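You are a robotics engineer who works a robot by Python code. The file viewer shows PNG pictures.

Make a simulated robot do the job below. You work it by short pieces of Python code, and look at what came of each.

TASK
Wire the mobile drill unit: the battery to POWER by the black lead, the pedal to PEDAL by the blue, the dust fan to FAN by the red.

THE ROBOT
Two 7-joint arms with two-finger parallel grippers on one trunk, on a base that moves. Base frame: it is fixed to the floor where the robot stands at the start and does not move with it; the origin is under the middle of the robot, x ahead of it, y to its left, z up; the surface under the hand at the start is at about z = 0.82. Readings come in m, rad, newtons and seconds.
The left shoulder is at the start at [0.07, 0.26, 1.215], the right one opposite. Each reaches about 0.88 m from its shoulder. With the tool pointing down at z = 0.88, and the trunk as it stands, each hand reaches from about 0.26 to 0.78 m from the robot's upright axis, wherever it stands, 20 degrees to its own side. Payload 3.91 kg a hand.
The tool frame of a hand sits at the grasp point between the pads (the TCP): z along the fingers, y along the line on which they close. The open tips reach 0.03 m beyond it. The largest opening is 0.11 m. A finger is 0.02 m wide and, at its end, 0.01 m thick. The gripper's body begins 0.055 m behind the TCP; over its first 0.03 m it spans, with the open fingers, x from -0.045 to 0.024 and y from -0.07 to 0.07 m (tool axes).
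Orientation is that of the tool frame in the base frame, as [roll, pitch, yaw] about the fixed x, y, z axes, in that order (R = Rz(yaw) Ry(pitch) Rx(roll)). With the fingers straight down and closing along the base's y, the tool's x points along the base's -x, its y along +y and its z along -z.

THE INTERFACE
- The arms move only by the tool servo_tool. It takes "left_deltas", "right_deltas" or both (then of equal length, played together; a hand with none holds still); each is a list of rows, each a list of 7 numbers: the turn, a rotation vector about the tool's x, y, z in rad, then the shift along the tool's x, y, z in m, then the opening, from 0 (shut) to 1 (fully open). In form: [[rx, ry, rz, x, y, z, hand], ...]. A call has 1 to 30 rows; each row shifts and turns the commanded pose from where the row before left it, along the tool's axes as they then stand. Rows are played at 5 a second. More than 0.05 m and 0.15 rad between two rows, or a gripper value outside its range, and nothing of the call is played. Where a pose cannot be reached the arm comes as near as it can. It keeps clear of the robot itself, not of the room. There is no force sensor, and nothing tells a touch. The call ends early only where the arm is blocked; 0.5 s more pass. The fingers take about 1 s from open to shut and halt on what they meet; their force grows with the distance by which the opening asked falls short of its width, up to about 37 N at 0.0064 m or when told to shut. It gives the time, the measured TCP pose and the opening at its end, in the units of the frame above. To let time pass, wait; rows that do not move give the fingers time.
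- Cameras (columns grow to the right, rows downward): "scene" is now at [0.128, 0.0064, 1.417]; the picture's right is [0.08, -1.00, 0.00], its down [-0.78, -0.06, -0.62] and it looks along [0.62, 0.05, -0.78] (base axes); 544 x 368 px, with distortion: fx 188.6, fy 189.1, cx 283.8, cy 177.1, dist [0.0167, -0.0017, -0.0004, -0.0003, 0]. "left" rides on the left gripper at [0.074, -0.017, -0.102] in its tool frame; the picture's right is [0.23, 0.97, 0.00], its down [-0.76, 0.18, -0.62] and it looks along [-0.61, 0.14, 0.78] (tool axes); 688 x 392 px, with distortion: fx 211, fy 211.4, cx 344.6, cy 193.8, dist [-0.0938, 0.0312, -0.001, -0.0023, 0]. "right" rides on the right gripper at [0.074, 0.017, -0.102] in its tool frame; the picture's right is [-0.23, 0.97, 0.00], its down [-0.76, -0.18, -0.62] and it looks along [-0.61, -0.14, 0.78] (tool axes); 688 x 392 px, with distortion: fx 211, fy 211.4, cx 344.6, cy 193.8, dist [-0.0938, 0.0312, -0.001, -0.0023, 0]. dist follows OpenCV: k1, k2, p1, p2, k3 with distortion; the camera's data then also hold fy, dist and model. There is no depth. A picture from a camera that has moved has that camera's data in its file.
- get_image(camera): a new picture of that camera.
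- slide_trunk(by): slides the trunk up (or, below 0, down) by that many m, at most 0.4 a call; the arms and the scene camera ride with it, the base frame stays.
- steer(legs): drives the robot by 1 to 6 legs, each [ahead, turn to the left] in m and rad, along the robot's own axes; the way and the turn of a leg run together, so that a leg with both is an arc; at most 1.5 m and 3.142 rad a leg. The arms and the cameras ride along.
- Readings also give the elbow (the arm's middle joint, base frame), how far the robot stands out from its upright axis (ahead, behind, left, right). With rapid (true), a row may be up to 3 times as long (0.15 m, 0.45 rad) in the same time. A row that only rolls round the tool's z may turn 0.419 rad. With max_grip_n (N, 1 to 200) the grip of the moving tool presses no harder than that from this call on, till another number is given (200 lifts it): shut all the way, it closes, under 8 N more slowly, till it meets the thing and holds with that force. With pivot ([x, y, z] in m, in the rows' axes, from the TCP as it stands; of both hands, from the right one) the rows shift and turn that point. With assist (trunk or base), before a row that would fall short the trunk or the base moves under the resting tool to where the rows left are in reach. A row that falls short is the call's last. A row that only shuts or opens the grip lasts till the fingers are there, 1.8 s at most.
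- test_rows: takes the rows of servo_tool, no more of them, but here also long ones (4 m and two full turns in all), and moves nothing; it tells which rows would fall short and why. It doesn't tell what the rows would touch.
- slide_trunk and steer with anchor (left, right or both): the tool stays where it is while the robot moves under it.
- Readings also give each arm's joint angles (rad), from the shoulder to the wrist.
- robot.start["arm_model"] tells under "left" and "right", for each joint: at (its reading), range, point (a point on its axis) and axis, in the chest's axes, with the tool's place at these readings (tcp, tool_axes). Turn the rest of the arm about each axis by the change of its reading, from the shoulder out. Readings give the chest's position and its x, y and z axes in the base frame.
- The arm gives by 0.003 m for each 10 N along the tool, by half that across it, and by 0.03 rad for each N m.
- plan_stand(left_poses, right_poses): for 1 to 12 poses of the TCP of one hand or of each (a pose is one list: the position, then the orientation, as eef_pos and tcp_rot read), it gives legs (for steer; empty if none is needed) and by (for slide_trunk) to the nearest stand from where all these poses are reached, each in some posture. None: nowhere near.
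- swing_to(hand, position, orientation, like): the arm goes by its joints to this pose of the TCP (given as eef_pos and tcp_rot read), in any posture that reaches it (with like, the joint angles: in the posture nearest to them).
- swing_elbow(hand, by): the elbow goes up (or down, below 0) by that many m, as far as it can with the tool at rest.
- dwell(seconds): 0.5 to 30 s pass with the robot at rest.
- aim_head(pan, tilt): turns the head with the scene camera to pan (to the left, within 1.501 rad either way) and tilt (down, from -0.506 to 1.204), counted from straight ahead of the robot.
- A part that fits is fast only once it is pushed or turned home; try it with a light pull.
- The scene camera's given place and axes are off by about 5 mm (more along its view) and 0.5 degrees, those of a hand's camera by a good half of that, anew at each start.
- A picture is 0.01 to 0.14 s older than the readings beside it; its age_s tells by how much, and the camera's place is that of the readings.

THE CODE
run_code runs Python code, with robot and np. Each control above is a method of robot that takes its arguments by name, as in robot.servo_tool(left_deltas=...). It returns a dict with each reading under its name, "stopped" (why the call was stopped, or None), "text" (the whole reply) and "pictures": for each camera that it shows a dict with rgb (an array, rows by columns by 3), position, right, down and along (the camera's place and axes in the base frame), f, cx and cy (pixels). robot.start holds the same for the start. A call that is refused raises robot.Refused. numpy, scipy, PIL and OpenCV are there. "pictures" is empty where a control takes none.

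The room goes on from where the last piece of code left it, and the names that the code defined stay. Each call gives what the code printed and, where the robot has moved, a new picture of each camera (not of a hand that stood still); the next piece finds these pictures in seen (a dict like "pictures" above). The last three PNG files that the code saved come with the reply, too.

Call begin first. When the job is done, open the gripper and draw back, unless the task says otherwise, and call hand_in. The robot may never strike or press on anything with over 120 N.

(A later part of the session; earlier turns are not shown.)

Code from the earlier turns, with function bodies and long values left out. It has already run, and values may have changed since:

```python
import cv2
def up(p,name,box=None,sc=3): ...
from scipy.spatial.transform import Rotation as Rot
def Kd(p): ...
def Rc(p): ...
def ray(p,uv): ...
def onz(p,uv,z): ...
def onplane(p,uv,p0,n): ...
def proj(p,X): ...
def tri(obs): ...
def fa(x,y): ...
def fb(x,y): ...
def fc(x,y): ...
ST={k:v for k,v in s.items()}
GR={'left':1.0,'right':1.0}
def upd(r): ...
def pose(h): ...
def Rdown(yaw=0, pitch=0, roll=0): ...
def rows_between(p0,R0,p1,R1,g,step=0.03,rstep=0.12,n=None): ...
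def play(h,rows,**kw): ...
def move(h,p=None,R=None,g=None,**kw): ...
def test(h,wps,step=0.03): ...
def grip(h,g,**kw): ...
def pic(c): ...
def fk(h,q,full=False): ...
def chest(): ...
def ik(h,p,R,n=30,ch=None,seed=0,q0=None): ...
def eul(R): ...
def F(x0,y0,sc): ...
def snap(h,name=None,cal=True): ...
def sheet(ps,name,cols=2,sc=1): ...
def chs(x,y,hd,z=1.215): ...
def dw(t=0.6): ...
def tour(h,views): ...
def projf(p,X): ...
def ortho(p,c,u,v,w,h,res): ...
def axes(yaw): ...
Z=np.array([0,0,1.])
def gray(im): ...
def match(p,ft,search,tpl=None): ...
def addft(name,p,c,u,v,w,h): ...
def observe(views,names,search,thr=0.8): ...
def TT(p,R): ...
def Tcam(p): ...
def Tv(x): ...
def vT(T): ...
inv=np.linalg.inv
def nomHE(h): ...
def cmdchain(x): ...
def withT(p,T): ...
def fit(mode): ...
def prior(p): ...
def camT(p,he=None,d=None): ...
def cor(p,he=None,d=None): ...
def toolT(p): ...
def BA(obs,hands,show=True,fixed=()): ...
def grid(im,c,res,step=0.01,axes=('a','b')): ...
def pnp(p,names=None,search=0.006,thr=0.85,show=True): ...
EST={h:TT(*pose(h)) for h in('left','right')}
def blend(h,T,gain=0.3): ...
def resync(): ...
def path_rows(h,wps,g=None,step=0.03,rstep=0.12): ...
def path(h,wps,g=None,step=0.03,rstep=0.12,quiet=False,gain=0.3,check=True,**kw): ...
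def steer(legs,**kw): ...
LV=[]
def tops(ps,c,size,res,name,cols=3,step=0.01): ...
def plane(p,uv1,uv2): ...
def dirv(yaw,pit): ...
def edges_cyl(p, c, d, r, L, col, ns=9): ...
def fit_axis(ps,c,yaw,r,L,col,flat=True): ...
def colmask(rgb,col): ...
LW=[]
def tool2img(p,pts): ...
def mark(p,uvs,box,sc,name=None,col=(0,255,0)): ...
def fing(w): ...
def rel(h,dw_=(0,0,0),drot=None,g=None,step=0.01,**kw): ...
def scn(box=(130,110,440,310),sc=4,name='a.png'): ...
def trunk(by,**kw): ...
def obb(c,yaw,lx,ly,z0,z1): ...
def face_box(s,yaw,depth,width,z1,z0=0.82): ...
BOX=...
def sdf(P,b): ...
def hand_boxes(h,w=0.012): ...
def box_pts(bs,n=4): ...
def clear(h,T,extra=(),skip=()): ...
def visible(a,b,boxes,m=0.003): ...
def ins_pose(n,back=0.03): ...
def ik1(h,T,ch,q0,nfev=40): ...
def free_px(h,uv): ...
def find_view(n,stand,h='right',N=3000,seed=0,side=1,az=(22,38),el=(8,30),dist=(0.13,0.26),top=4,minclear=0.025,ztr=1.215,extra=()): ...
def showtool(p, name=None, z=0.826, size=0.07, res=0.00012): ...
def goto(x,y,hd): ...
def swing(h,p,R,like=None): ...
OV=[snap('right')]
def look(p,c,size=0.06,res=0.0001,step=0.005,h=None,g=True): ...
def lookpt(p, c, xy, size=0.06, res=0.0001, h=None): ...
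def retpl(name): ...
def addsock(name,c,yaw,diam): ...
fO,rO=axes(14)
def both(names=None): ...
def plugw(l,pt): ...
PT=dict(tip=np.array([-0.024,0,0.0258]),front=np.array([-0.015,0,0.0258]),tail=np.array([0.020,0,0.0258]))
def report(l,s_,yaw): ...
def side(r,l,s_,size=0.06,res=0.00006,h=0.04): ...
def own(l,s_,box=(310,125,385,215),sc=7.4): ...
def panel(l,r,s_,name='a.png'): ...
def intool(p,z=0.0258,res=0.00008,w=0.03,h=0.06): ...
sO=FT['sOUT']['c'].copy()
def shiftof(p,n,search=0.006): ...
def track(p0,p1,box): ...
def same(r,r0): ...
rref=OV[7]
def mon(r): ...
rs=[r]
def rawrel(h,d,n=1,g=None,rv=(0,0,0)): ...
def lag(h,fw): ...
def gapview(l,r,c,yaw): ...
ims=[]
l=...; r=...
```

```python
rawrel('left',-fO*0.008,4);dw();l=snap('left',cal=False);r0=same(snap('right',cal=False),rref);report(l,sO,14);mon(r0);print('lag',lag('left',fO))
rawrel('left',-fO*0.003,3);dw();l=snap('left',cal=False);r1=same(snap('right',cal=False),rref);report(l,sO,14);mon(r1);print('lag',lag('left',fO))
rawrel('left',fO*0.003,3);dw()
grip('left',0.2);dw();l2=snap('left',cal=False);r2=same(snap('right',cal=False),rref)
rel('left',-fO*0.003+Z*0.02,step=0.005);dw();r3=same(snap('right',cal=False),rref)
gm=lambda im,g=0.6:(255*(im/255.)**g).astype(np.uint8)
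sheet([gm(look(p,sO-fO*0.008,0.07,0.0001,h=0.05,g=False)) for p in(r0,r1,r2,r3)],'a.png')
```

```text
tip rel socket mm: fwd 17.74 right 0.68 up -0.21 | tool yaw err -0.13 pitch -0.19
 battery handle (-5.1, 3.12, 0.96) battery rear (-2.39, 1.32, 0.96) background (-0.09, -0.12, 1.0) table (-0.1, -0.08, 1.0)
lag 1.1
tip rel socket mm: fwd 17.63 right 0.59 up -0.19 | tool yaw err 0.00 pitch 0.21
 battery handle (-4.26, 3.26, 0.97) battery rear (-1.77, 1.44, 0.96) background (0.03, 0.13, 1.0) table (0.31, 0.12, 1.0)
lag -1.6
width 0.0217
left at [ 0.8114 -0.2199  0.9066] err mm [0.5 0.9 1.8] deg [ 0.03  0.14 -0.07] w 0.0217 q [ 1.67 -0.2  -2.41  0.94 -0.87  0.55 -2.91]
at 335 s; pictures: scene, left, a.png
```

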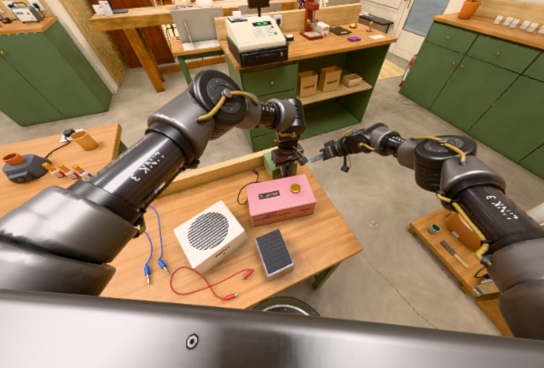

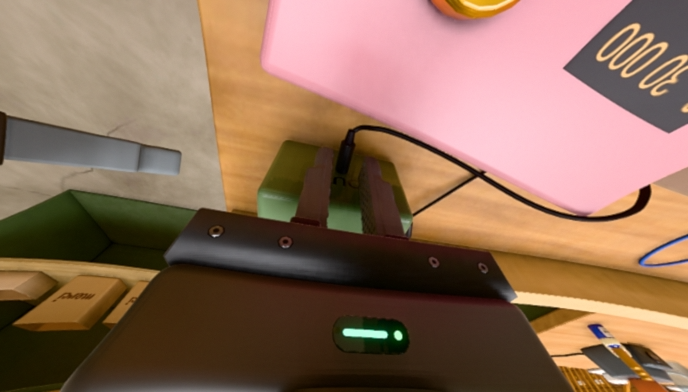

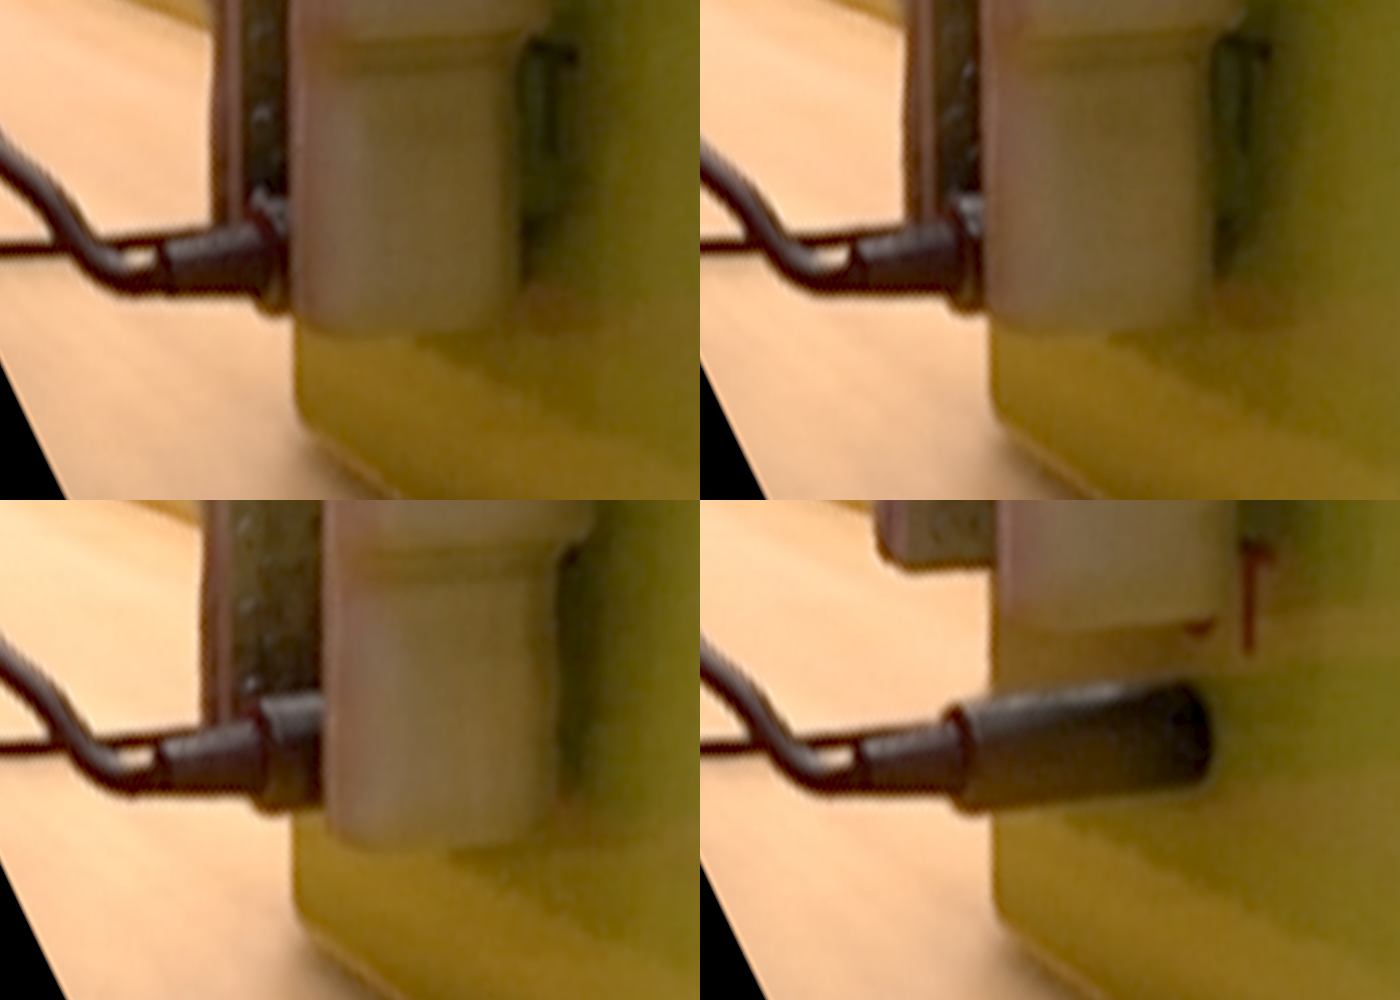

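```python
rel('left',Z*0.06-fO*0.005,step=0.015);grip('left',0.5);dw();Q=[snap('left',cal=False),snap('right',cal=False)]
for p_,R_ in [([0.83,-0.17,1.01],Rdown(25,0)),([0.84,-0.09,1.0],Rdown(60,0)),([0.84,-0.08,1.0],Rdown(110,0))]:
    move('left',p_,R_);dw();Q.append(snap('left',cal=False))
sheet([Q[0]]+Q[2:],'a.png')
tops([Q[0]]+Q[2:],[0.84,-0.09,0.826],0.2,0.0004,'b.png',2)
```

```text
left at [ 0.8064 -0.2207  0.9649] err mm [ 0.3  1.2 -0.1] deg [ 0.03  0.13 -0.06] w 0.0217 q [ 1.8  -0.17 -2.35  1.06 -0.91  0.58 -2.88]
width 0.0546
left at [ 0.8313 -0.1693  1.0092] err mm [ 1.3  0.7 -0.8] deg [-0.03 -0.01 -0.21] w 0.0546 q [ 1.88 -0.04 -2.31  1.15 -0.97  0.58 -2.78]
left at [ 0.8396 -0.0902  0.9999] err mm [-0.4 -0.2 -0.1] deg [-0.14 -0.36 -0.03] w 0.0546 q [ 1.85  0.19 -2.17  1.3  -1.1   0.4  -2.3 ]
left at [ 0.8403 -0.0804  0.9984] err mm [ 0.3 -0.4 -1.6] deg [-0.   -0.16  0.1 ] w 0.0546 q [ 1.78  0.24 -2.01  1.26 -1.26  0.3  -1.52]
at 345 s; pictures: scene, left, a.png, b.png
```

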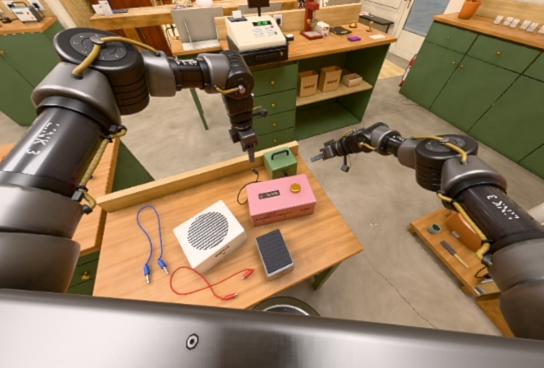

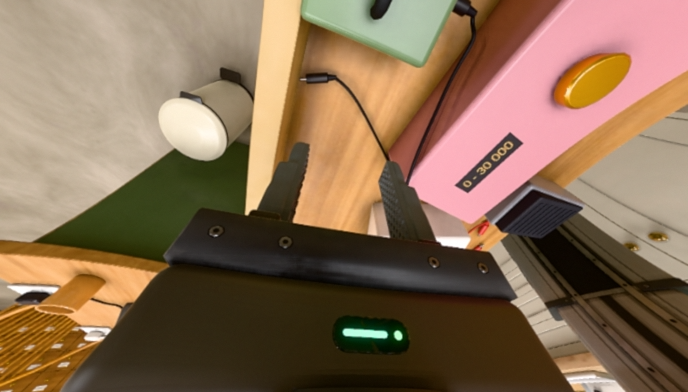

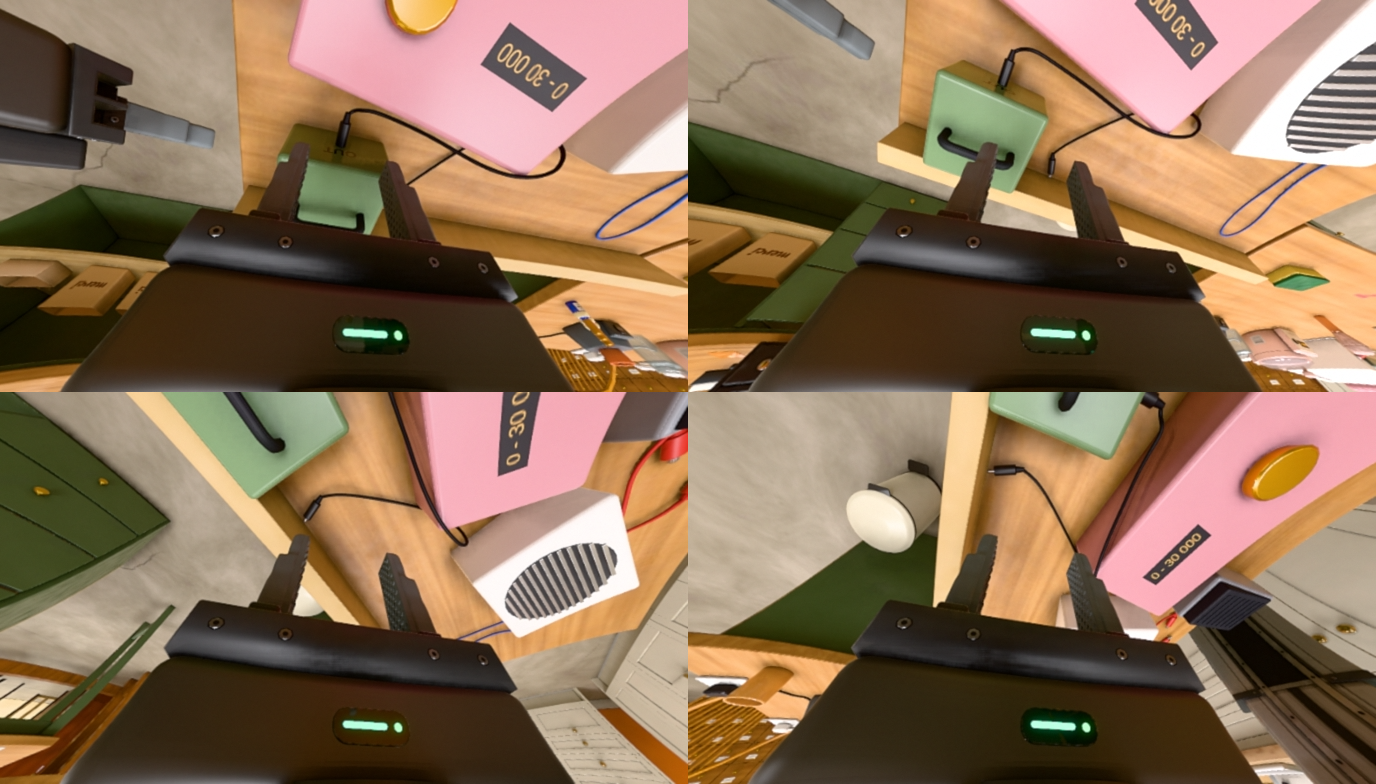

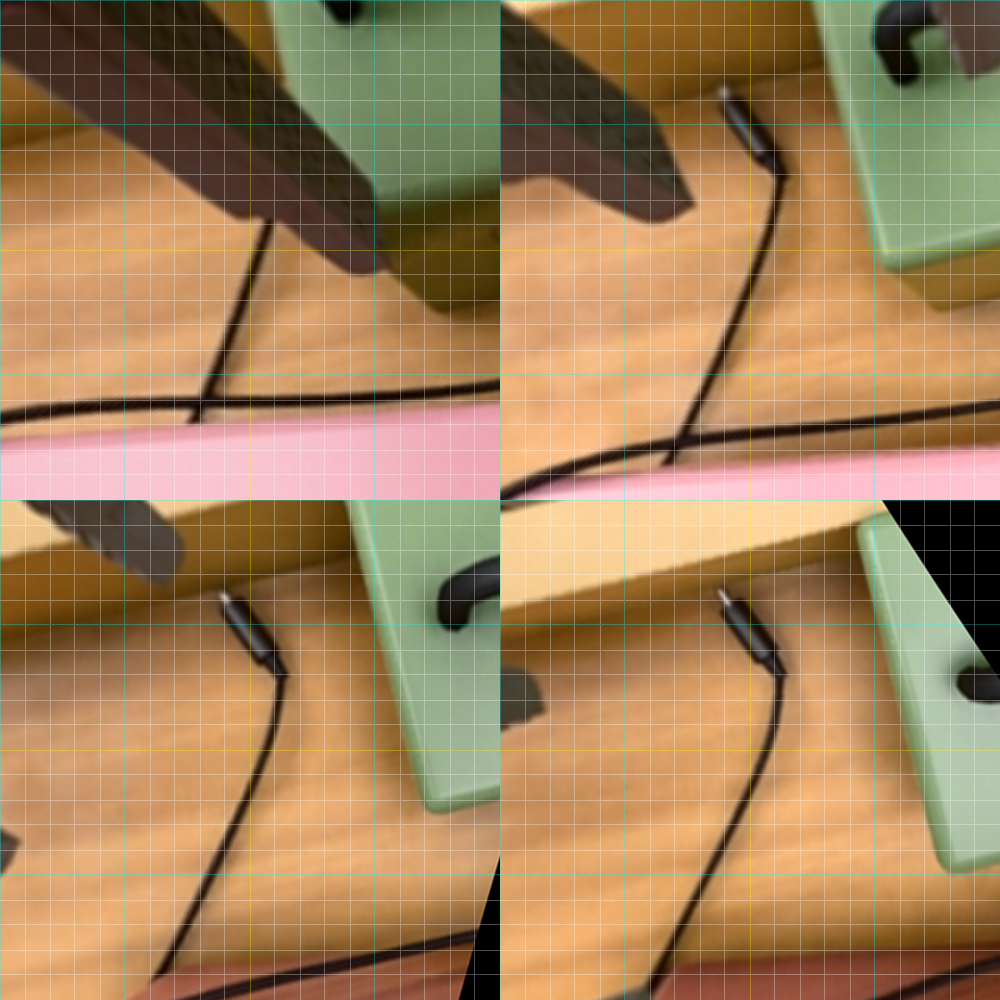

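```python
cC,yC=fit_axis(Q[2:],[0.82,-0.0865,0.823],-26,0.0022,0.024,'black',flat=False)
BOX['bat']=face_box([0.8275,-0.2168],14,0.098,0.102,0.905);BOX['handle']=obb([0.874,-0.205],14,0.014,0.08,0.905,0.945)
BOX['pink']=face_box([0.6317,-0.178],4.2,0.129,0.228,0.915)
def clr(h,T,w=0.02,skip=('table',)):
    P=box_pts(hand_boxes(h,w),7)@T[:3,:3].T+T[:3,3];return {k:round(float(sdf(P,b).min()*1e3),1) for k,b in BOX.items() if k not in skip and sdf(P,b).min()<0.04}
for roll in (0,-5,5):
    R_=Rdown(yC,0,roll);T=TT(np.r_[cC[:2],0.8205]-R_[:,2]*0.03,R_);print(roll,R_[:,2],clr('left',T))
# fan top height
for z in (0.895,0.9,0.905,0.91,0.915):
    print(z,onz(cor(LV[0]),(265,27),z),onz(cor(LW[6]),(611,44),z),'|',onz(cor(LV[1]),(228,136),z),onz(cor(LV[2]),(292,53),z),onz(cor(LW[1]),(237,111),z),onz(cor(LW[3]),(480,101),z))
```

```text
axis [ 0.8193 -0.088   0.8267] yaw -25.7 pitch 7.0 rms 0.23 diam [np.float64(3.4), np.float64(3.3), np.float64(3.1)]
0 [ 0.  0. -1.] {'rail': 14.4, 'pink': 9.0, 'bat': 0.5, 'handle': 15.1}
-5 [-0.0377 -0.0786 -0.9962] {'rail': 7.1, 'pink': 12.8, 'bat': 6.3, 'handle': 16.9}
5 [ 0.0377  0.0786 -0.9962] {'rail': 21.6, 'pink': 4.8, 'bat': -5.9, 'handle': 14.8}
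0.895 [0.6367 0.1913 0.895 ] [0.6275 0.1773 0.895 ] | [0.7097 0.0275 0.895 ] [0.7103 0.033  0.895 ] [ 0.5814 -0.0442  0.895 ] [0.7096 0.0384 0.895 ]
0.9 [0.6377 0.1923 0.9   ] [0.6229 0.1749 0.9   ] | [0.7099 0.0317 0.9   ] [0.709  0.0343 0.9   ] [ 0.5843 -0.0435  0.9   ] [0.7074 0.0357 0.9   ]
0.905 [0.6388 0.1934 0.905 ] [0.6183 0.1726 0.905 ] | [0.71   0.0358 0.905 ] [0.7077 0.0355 0.905 ] [ 0.5872 -0.0428  0.905 ] [0.7053 0.033  0.905 ]
0.91 [0.6398 0.1944 0.91  ] [0.6137 0.1702 0.91  ] | [0.7102 0.04   0.91  ] [0.7064 0.0368 0.91  ] [ 0.5901 -0.0421  0.91  ] [0.7032 0.0303 0.91  ]
0.915 [0.6409 0.1955 0.915 ] [0.609  0.1678 0.915 ] | [0.7104 0.0441 0.915 ] [0.7051 0.038  0.915 ] [ 0.593  -0.0414  0.915 ] [0.7011 0.0276 0.915 ]
at 345 s; pictures: none, as the robot has not moved
```

```python
BOX['fan']=face_box([0.5387,0.0275],31.5,0.147,0.168,0.905)
grip('left',0.16)
Rg=Rdown(yC,0,-3.5);Pg=np.r_[cC[:2],0.8206]-Rg[:,2]*0.03
path('left',[([0.83,-0.08,1.0],Rdown(220))],rstep=0.14);path('left',[(Pg+Z*0.13,Rg)],rstep=0.14)
move('left',Pg+Z*0.03,None,step=0.015);dw();a=snap('left',cal=False)
showtool(a,'a.png',z=0.824);T=toolT(a);print(T[:3,3]-Pg)
```

```text
width 0.0176
left at [ 0.8295 -0.0804  1.0013] err mm [-0.5 -0.4  1.3] deg [ 0.01 -0.07 -0.01] w 0.0176 q [ 1.79  0.26 -2.03  1.33 -1.23  0.3   0.46]
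left at [ 0.8209 -0.0858  0.9801] err mm [ 0.8  0.5 -0.4] deg [-0.23 -0.02 -0.04] w 0.0176 q [ 1.7   0.3  -1.91  1.34 -1.25  0.24  2.43]
left at [ 0.8194 -0.087   0.8795] err mm [-0.7 -0.7 -1. ] deg [-0.19  0.19 -0.08] w 0.0176 q [ 1.53  0.26 -1.98  1.22 -1.12  0.14  2.37]
[-0.0012 -0.0011  0.0296]
at 355 s; pictures: scene, left, a.png
```

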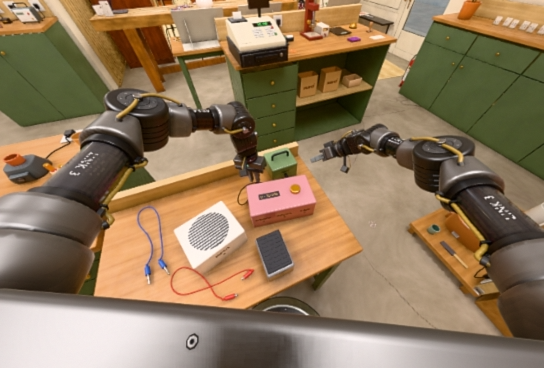

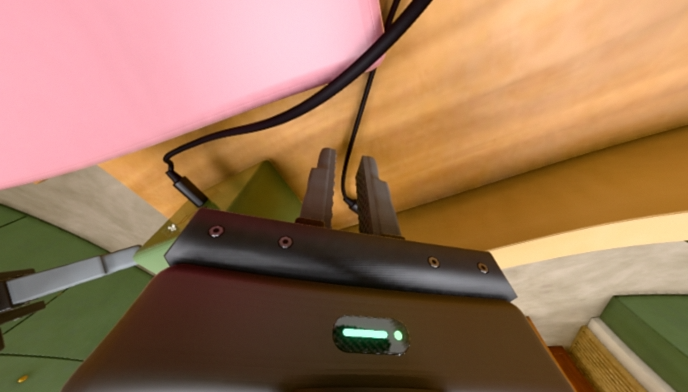

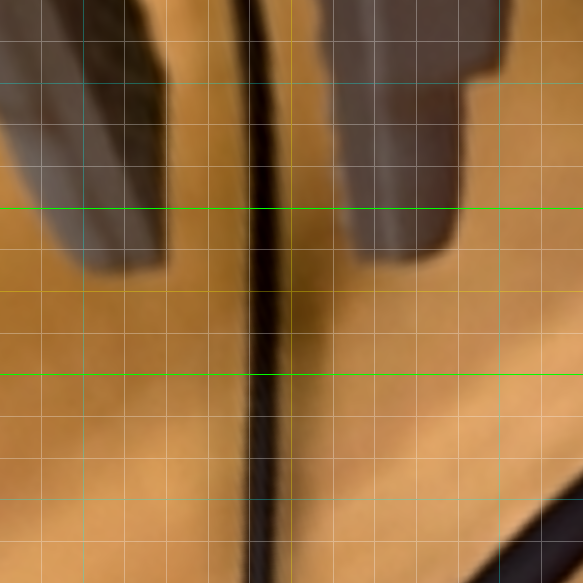

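```python
rel('left',[0.0012,0.0012,-0.0296],step=0.006);dw();b0=snap('left',cal=False)
grip('left',0.0,max_grip_n=15);dw();b1=snap('left',cal=False)
rel('left',[0,0.003,0.02],step=0.006);dw();b2=snap('left',cal=False)
sheet([mark(b,[],(270,60,420,240),3) for b in(b0,b1,b2)],'a.png',3)
```

```text
left at [ 0.8214 -0.084   0.852 ] err mm [0.3 1.3 1.4] deg [-0.16  0.08 -0.17] w 0.0176 q [ 1.47  0.24 -1.99  1.16 -1.08  0.13  2.32]
width 0.0026
left at [ 0.8212 -0.0812  0.8707] err mm [ 0.1  1.  -0.1] deg [ 0.09  0.03 -0.04] w 0.0031 q [ 1.51  0.26 -1.97  1.2  -1.12  0.13  2.34]
at 361 s; pictures: scene, left, a.png
```

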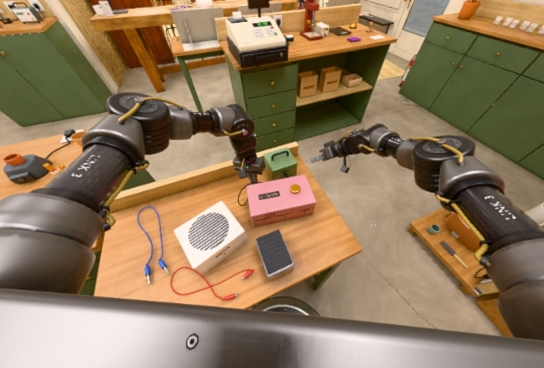

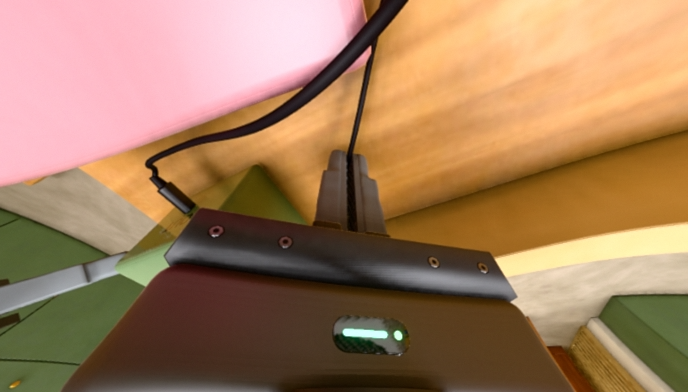

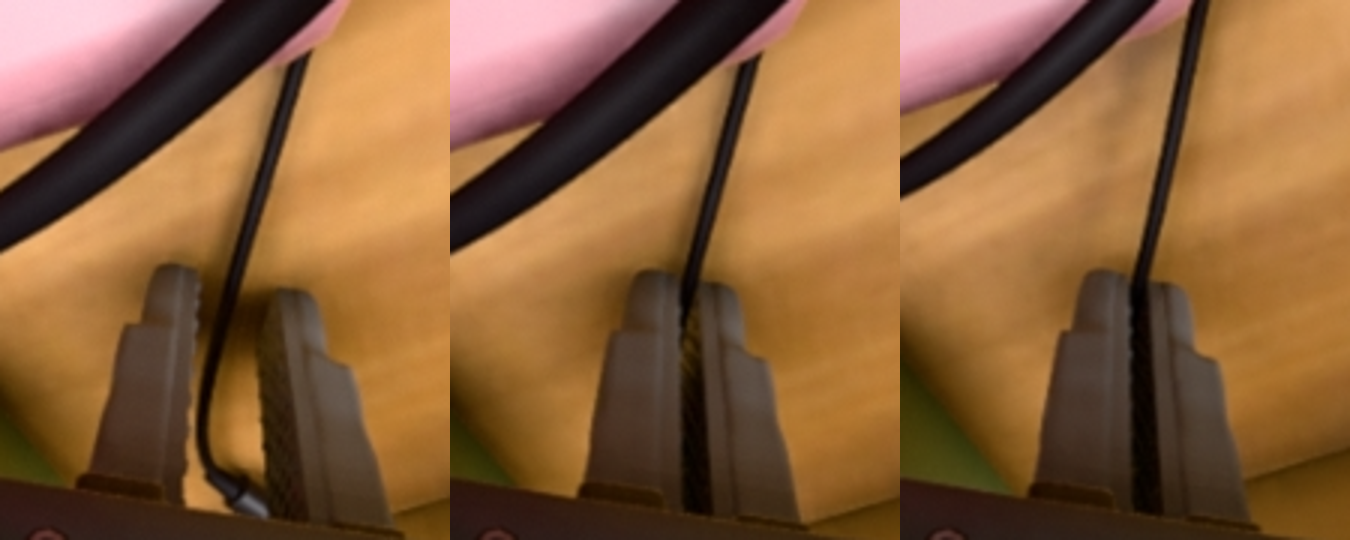

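```python
path('left',[([0.805,-0.04,0.895],Rdown(-22)),([0.78,0.04,0.895],Rdown(0)),([0.755,0.105,0.885],Rdown(28))],step=0.01,rstep=0.06);dw()
scn((170,130,330,260),6)
```

```text
Traceback (most recent call last):
  File "code61", line 2, in <module>
    path('left',[([0.805,-0.04,0.895],Rdown(-22)),([0.78,0.04,0.895],Rdown(0)),([0.755,0.105,0.885],Rdown(28))],step=0.01,rstep=0.06);dw()
    ~~~~^^^^^^^^^^^^^^^^^^^^^^^^^^^^^^^^^^^^^^^^^^^^^^^^^^^^^^^^^^^^^^^^^^^^^^^^^^^^^^^^^^^^^^^^^^^^^^^^^^^^^^^^^^^^^^^^^^^^^^^^^^^^^
  File "code17", line 19, in path
    if 'fall short' in t: raise RuntimeError(t)
                          ^^^^^^^^^^^^^^^^^^^^^
RuntimeError: left hand would fall short: row 21, 22, 23, 24 (row 21: joint 5, 7 at its end (1 is at the shoulder); short by 0.006 m and 0.052 rad; another posture of the arm reaches the last pose; with assist the robot looks for a place from which the rows are in reach)
at 361 s; pictures: scene
```

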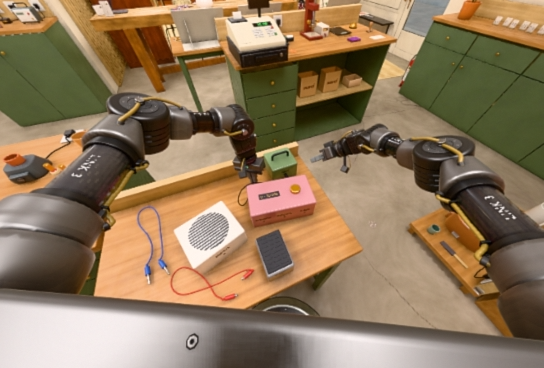

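```python
path('left',[([0.805,-0.04,0.895],Rdown(-22)),([0.78,0.04,0.895],Rdown(-8)),([0.757,0.10,0.885],Rdown(6))],step=0.01,rstep=0.06);dw()
scn((170,130,330,260),6)
```

```text
left at [0.7573 0.0997 0.8859] err mm [ 0.3 -0.3  0.9] deg [-0.06 -0.29  0.11] w 0.0031 q [ 1.54  0.77 -1.93  1.78 -1.2  -0.1   2.92]
at 367 s; pictures: scene, left, a.png
```

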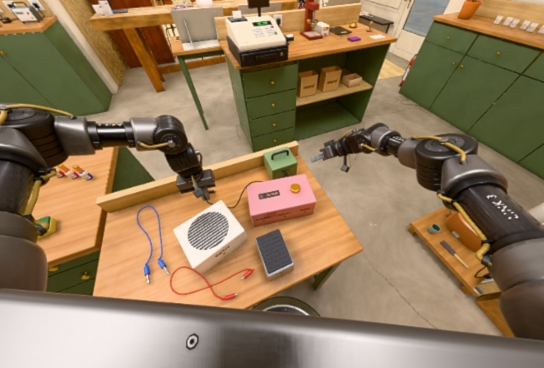

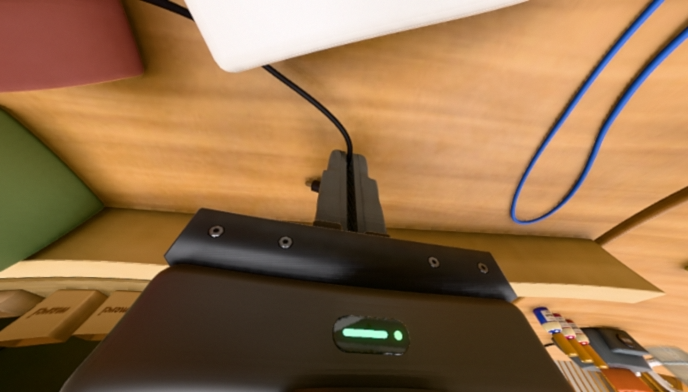

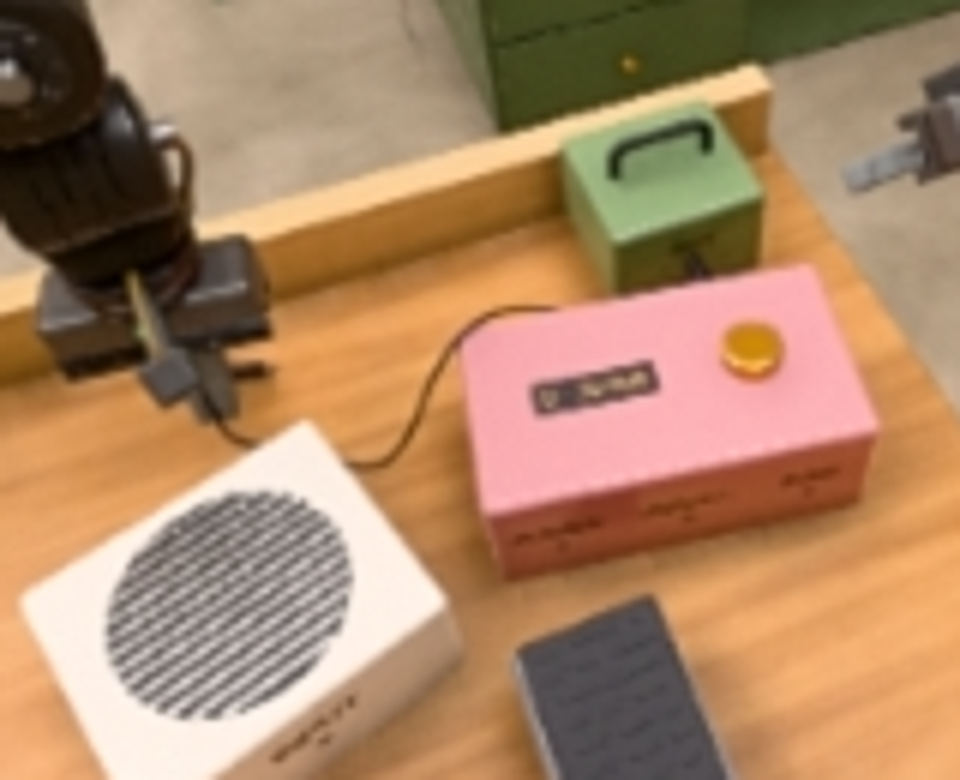

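```python
rel('left',[0,0,-0.028],step=0.008);grip('left',0.25);dw()
rel('left',[0.01,0,0.11],step=0.02);grip('left',0.6);dw();Q=[snap('left',cal=False)]
for p_,R_ in [([0.80,0.08,0.96],Rdown(-40,0)),([0.81,0.07,0.95],Rdown(-90,0))]:
    move('left',p_,R_);dw();Q.append(snap('left',cal=False))
sheet(Q,'a.png')
tops(Q,[0.80,0.08,0.826],0.16,0.00035,'b.png',3)
```

```text
left at [0.7569 0.0987 0.8571] err mm [-0.2 -1.2 -0.2] deg [ 0.   -0.09  0.08] w 0.0031 q [ 1.5   0.74 -1.97  1.73 -1.13 -0.12  2.9 ]
width 0.027
left at [0.7657 0.0993 0.9678] err mm [-1.4 -0.5  0.5] deg [ 0.01 -0.19 -0.05] w 0.027 q [ 1.73  0.78 -1.95  1.84 -1.28  0.04  2.97]
width 0.0664
left at [0.8001 0.0803 0.9608] err mm [0.1 0.3 0.8] deg [-0.08  0.22 -0.2 ] w 0.0664 q [ 1.74  0.68 -2.03  1.67 -1.21  0.1   2.1 ]
left at [0.8098 0.068  0.9503] err mm [-0.2 -2.   0.3] deg [-0.06  0.26 -0.16] w 0.0664 q [ 1.77  0.61 -2.14  1.62 -1.11  0.14  1.24]
at 378 s; pictures: scene, left, a.png, b.png
```

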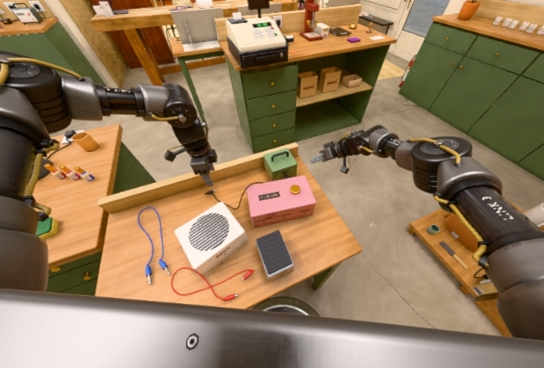

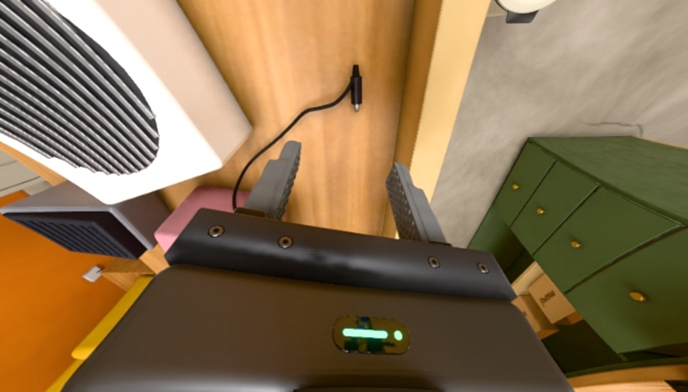

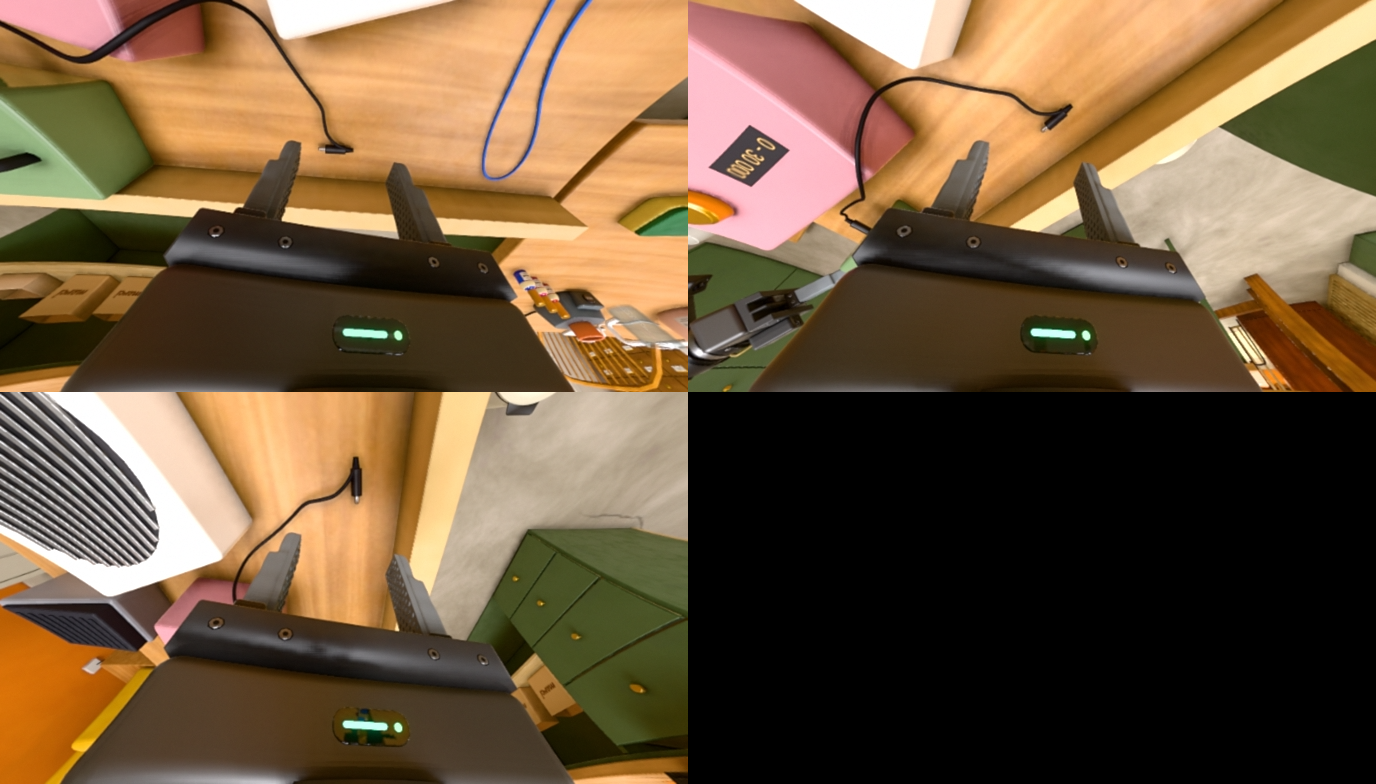

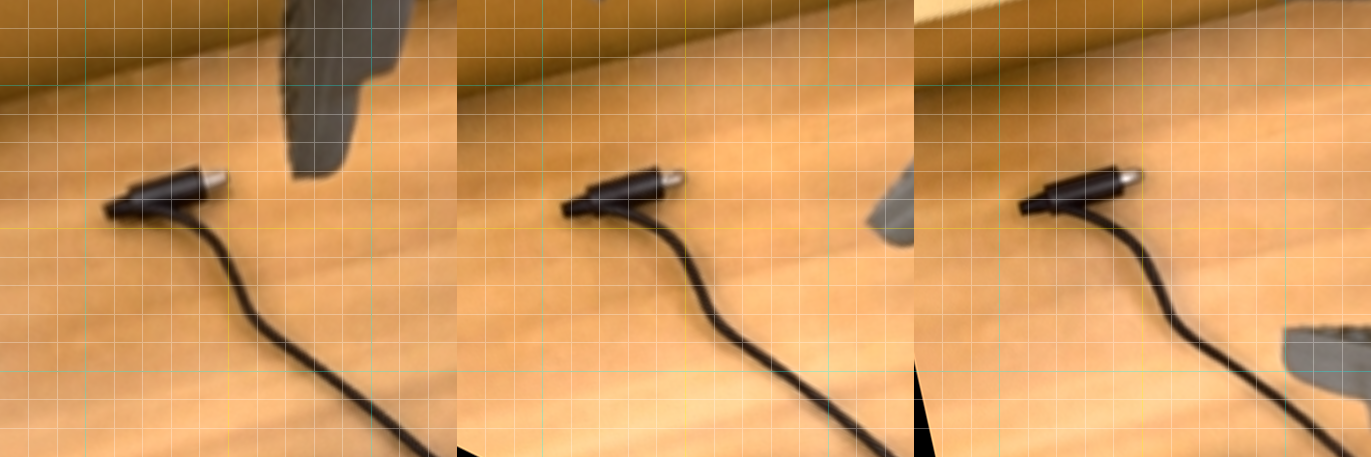

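```python
c1=np.array([0.8135,0.1015,0.8255]);y1=-75.5
tg_=c1+axes(y1)[0]*0.005
grip('left',0.42)
path('left',[([0.81,0.09,0.95],Rdown(-180)),([tg_[0],tg_[1],0.93],Rdown(y1-180))],rstep=0.14)
move('left',[tg_[0],tg_[1],0.88],None,step=0.015);dw();a=snap('left',cal=False);showtool(a,'b.png');print(clr('left',TT([tg_[0],tg_[1],0.852],Rdown(y1-180)),0.046))
```

```text
width 0.0477
left at [0.8155 0.0974 0.9298] err mm [ 0.7  0.7 -0.2] deg [ 0.27 -0.14 -0.07] w 0.0467 q [ 1.76  0.65 -2.19  1.6  -1.07  0.13 -1.7 ]
left at [0.813  0.0967 0.8782] err mm [-1.8  0.  -1.8] deg [0.27 0.04 0.29] w 0.0467 q [ 1.66  0.63 -2.2   1.54 -1.    0.08 -1.73]
{'rail': 3.4}
at 386 s; pictures: scene, left, b.png
```

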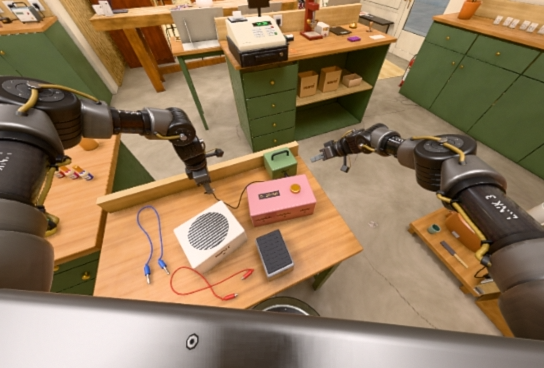

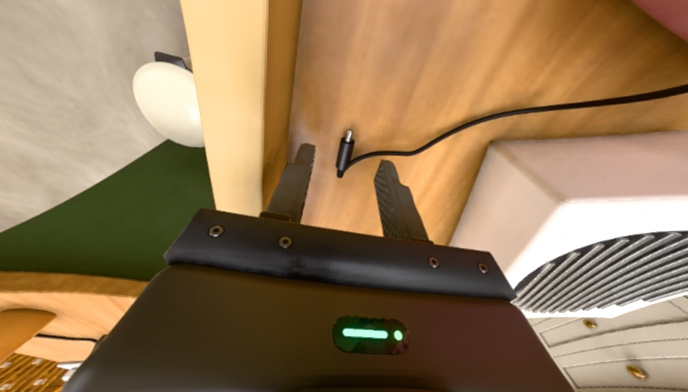

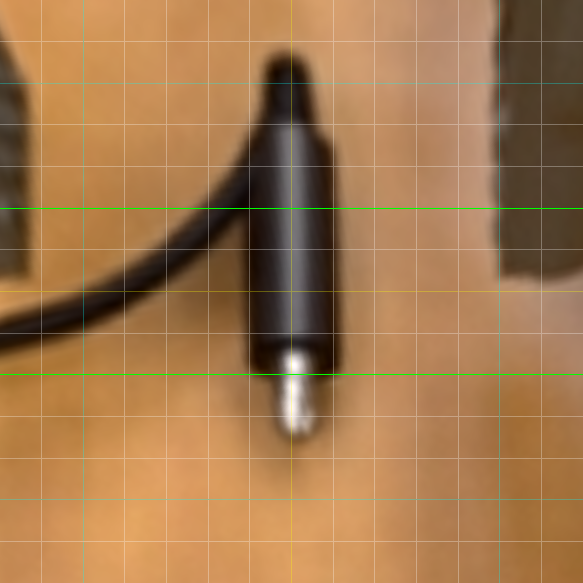

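```python
grip('left',0.145)
fw=axes(y1)[0];T=toolT(a)
rel('left',fw*0.0095+Z*0.0);dw();a=snap('left',cal=False);T=toolT(a)
rel('left',[0,0,0.8515-T[2,3]],step=0.007);dw();b0=snap('left',cal=False)
grip('left',0.0,max_grip_n=20);dw();b1=snap('left',cal=False)
rel('left',[0,0,0.025],step=0.008);dw();b2=snap('left',cal=False)
sheet([mark(b,[],(280,90,430,240),3) for b in(b0,b1,b2)],'a.png',3)
```

```text
width 0.016
left at [0.8168 0.0871 0.8798] err mm [ 0.2 -0.4  0.3] deg [0.19 0.03 0.26] w 0.016 q [ 1.65  0.6  -2.2   1.52 -1.    0.09 -1.72]
left at [0.8166 0.0867 0.8534] err mm [-0.  -0.7  3. ] deg [0.17 0.03 0.18] w 0.0158 q [ 1.59  0.58 -2.2   1.46 -0.96  0.08 -1.74]
width 0.0112
left at [0.8163 0.0869 0.8756] err mm [-0.3 -0.5 -0.1] deg [ 0.17 -0.27 -0.01] w 0.0111 q [ 1.64  0.6  -2.19  1.52 -1.    0.08 -1.72]
at 395 s; pictures: scene, left, a.png
```

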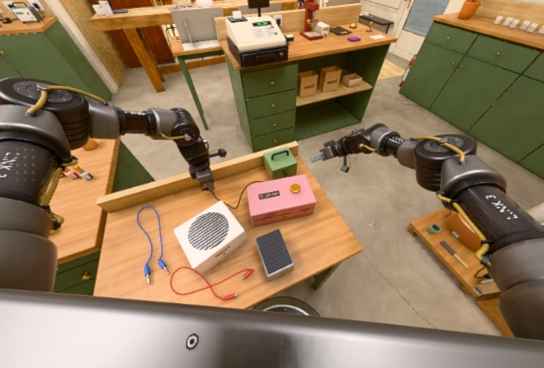

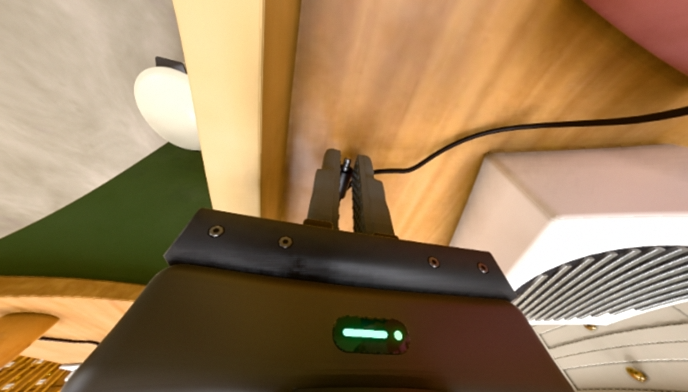

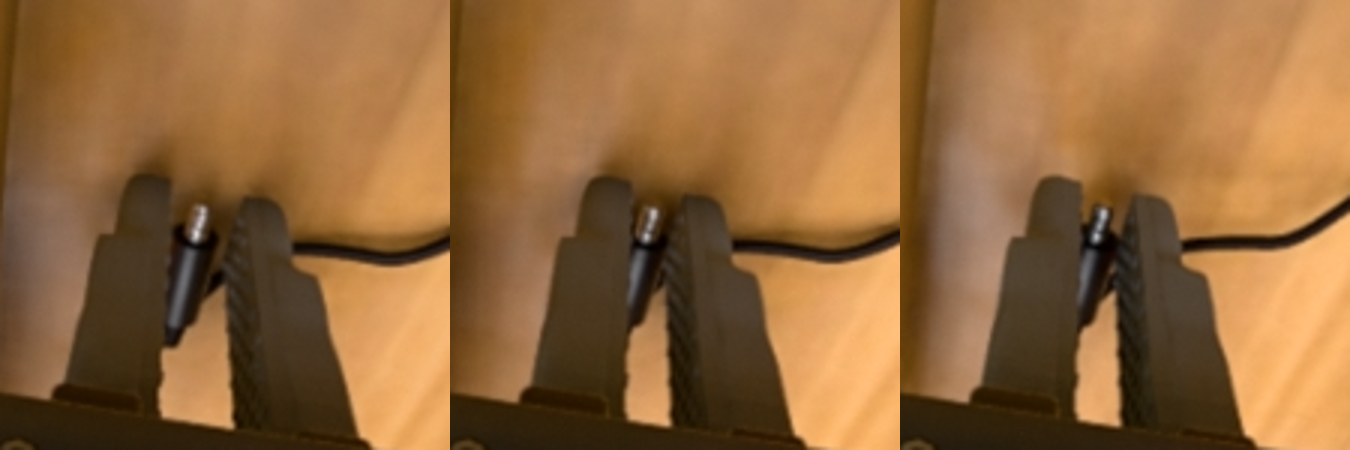

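```python
path('left',[([0.80,0.105,0.885],Rdown(170)),([0.785,0.12,0.88],Rdown(235))],step=0.008,rstep=0.1)
move('left',[0.785,0.12,0.8535],None,step=0.007);grip('left',0.22);dw()
rel('left',Z*0.09,step=0.02);grip('left',0.6);dw();Q=[snap('left',cal=False)]
for p_,R_ in [([0.78,0.10,0.95],Rdown(140,0)),([0.79,0.11,0.94],Rdown(60,0))]:
    move('left',p_,R_,rstep=0.14);dw();Q.append(snap('left',cal=False))
sheet(Q,'a.png')
tops(Q,[0.775,0.105,0.8252],0.09,0.0002,'b.png',3)
```

```text
left at [0.7858 0.1204 0.88  ] err mm [0.8 0.4 0. ] deg [-0.01 -0.11  0.  ] w 0.0111 q [ 1.51  0.78 -1.89  1.65 -1.22 -0.07  0.49]
left at [0.7854 0.1191 0.8537] err mm [ 0.4 -0.9  0.2] deg [ 0.02  0.06 -0.23] w 0.0111 q [ 1.46  0.77 -1.9   1.61 -1.17 -0.09  0.46]
width 0.0239
left at [0.7856 0.1182 0.9453] err mm [ 0.5 -1.5  1.7] deg [ 0.01  0.04 -0.16] w 0.0239 q [ 1.69  0.79 -1.97  1.74 -1.25  0.03  0.57]
width 0.0657
left at [0.7805 0.1014 0.9512] err mm [0.5 1.4 1.2] deg [ 0.07 -0.06  0.24] w 0.0657 q [ 1.79  0.72 -2.12  1.78 -1.15  0.08 -0.99]
left at [0.7903 0.1096 0.9407] err mm [ 0.3 -0.4  0.7] deg [-0.03  0.06 -0.09] w 0.0657 q [ 1.82  0.71 -2.22  1.74 -1.06  0.11 -2.42]
at 412 s; pictures: scene, left, a.png, b.png
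```

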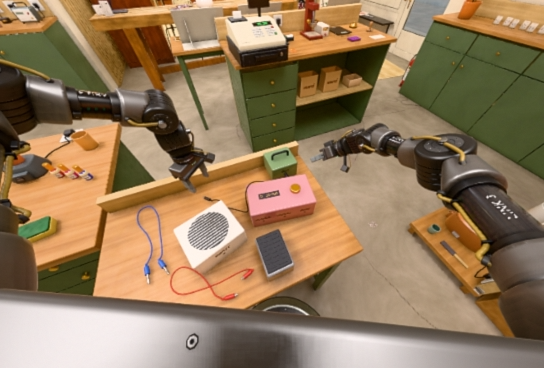

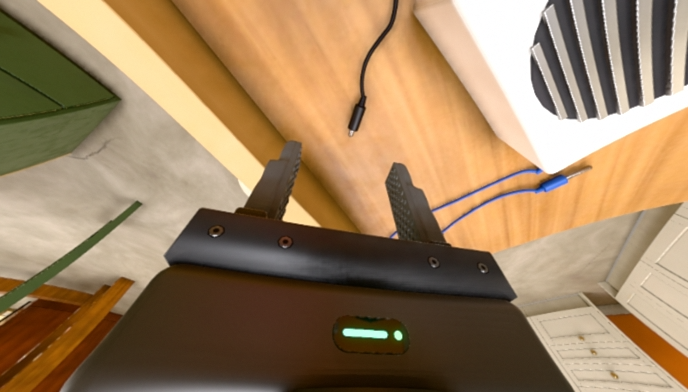

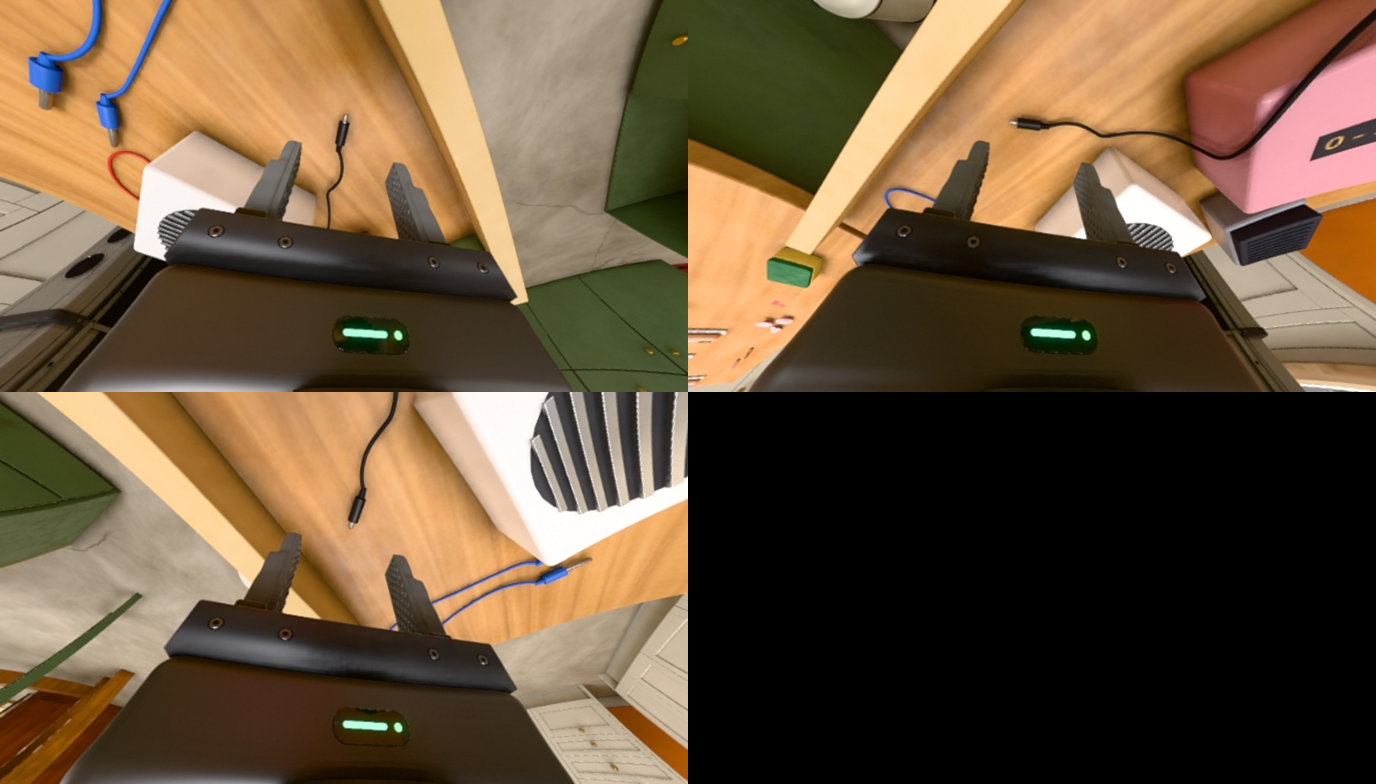

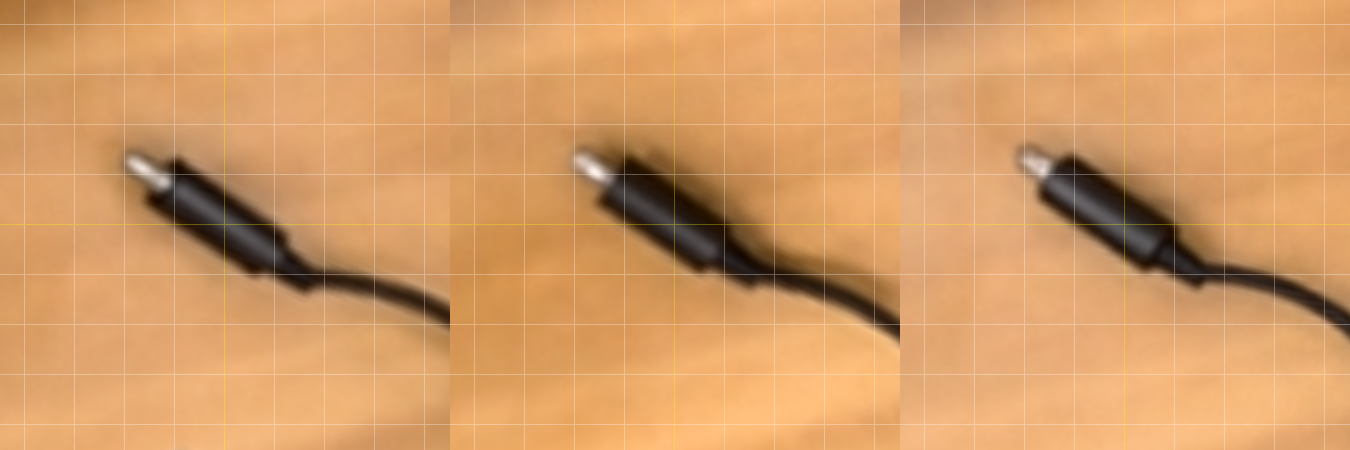

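```python
c2,y2=fit_axis(Q,[0.7768,0.1072,0.8252],56,0.0054,0.016,'black')
def hover(c,yaw,back=0.002,op=0.22,zh=0.875,name='b.png',z=0.8252):
    t=c-axes(yaw)[0]*back;grip('left',op)
    move('left',[t[0],t[1],0.92],Rdown(yaw),rstep=0.14)
    move('left',[t[0],t[1],zh],None,step=0.015);dw();a=snap('left',cal=False);showtool(a,name,z=z);T=toolT(a);print(T[:3,3],inv(T)@np.r_[c,1]);return a
a=hover(c2,y2)
```

```text
axis [0.7768 0.1072 0.8225] yaw 56.7 pitch 0.0 rms 0.17 diam [np.float64(11.5), np.float64(12.6), np.float64(11.8)]
width 0.0257
left at [0.776  0.1054 0.921 ] err mm [ 0.3 -0.1  1. ] deg [ 0.08  0.12 -0.09] w 0.0247 q [ 1.76  0.71 -2.2   1.77 -1.05  0.05 -2.45]
left at [0.7761 0.1047 0.8763] err mm [ 0.4 -0.8  1.3] deg [ 0.02  0.25 -0.06] w 0.0247 q [ 1.64  0.7  -2.18  1.69 -1.   -0.01 -2.5 ]
[0.7765 0.1052 0.8765] [-0.0018  0.0008  0.054   1.    ]
at 418 s; pictures: scene, left, b.png
```

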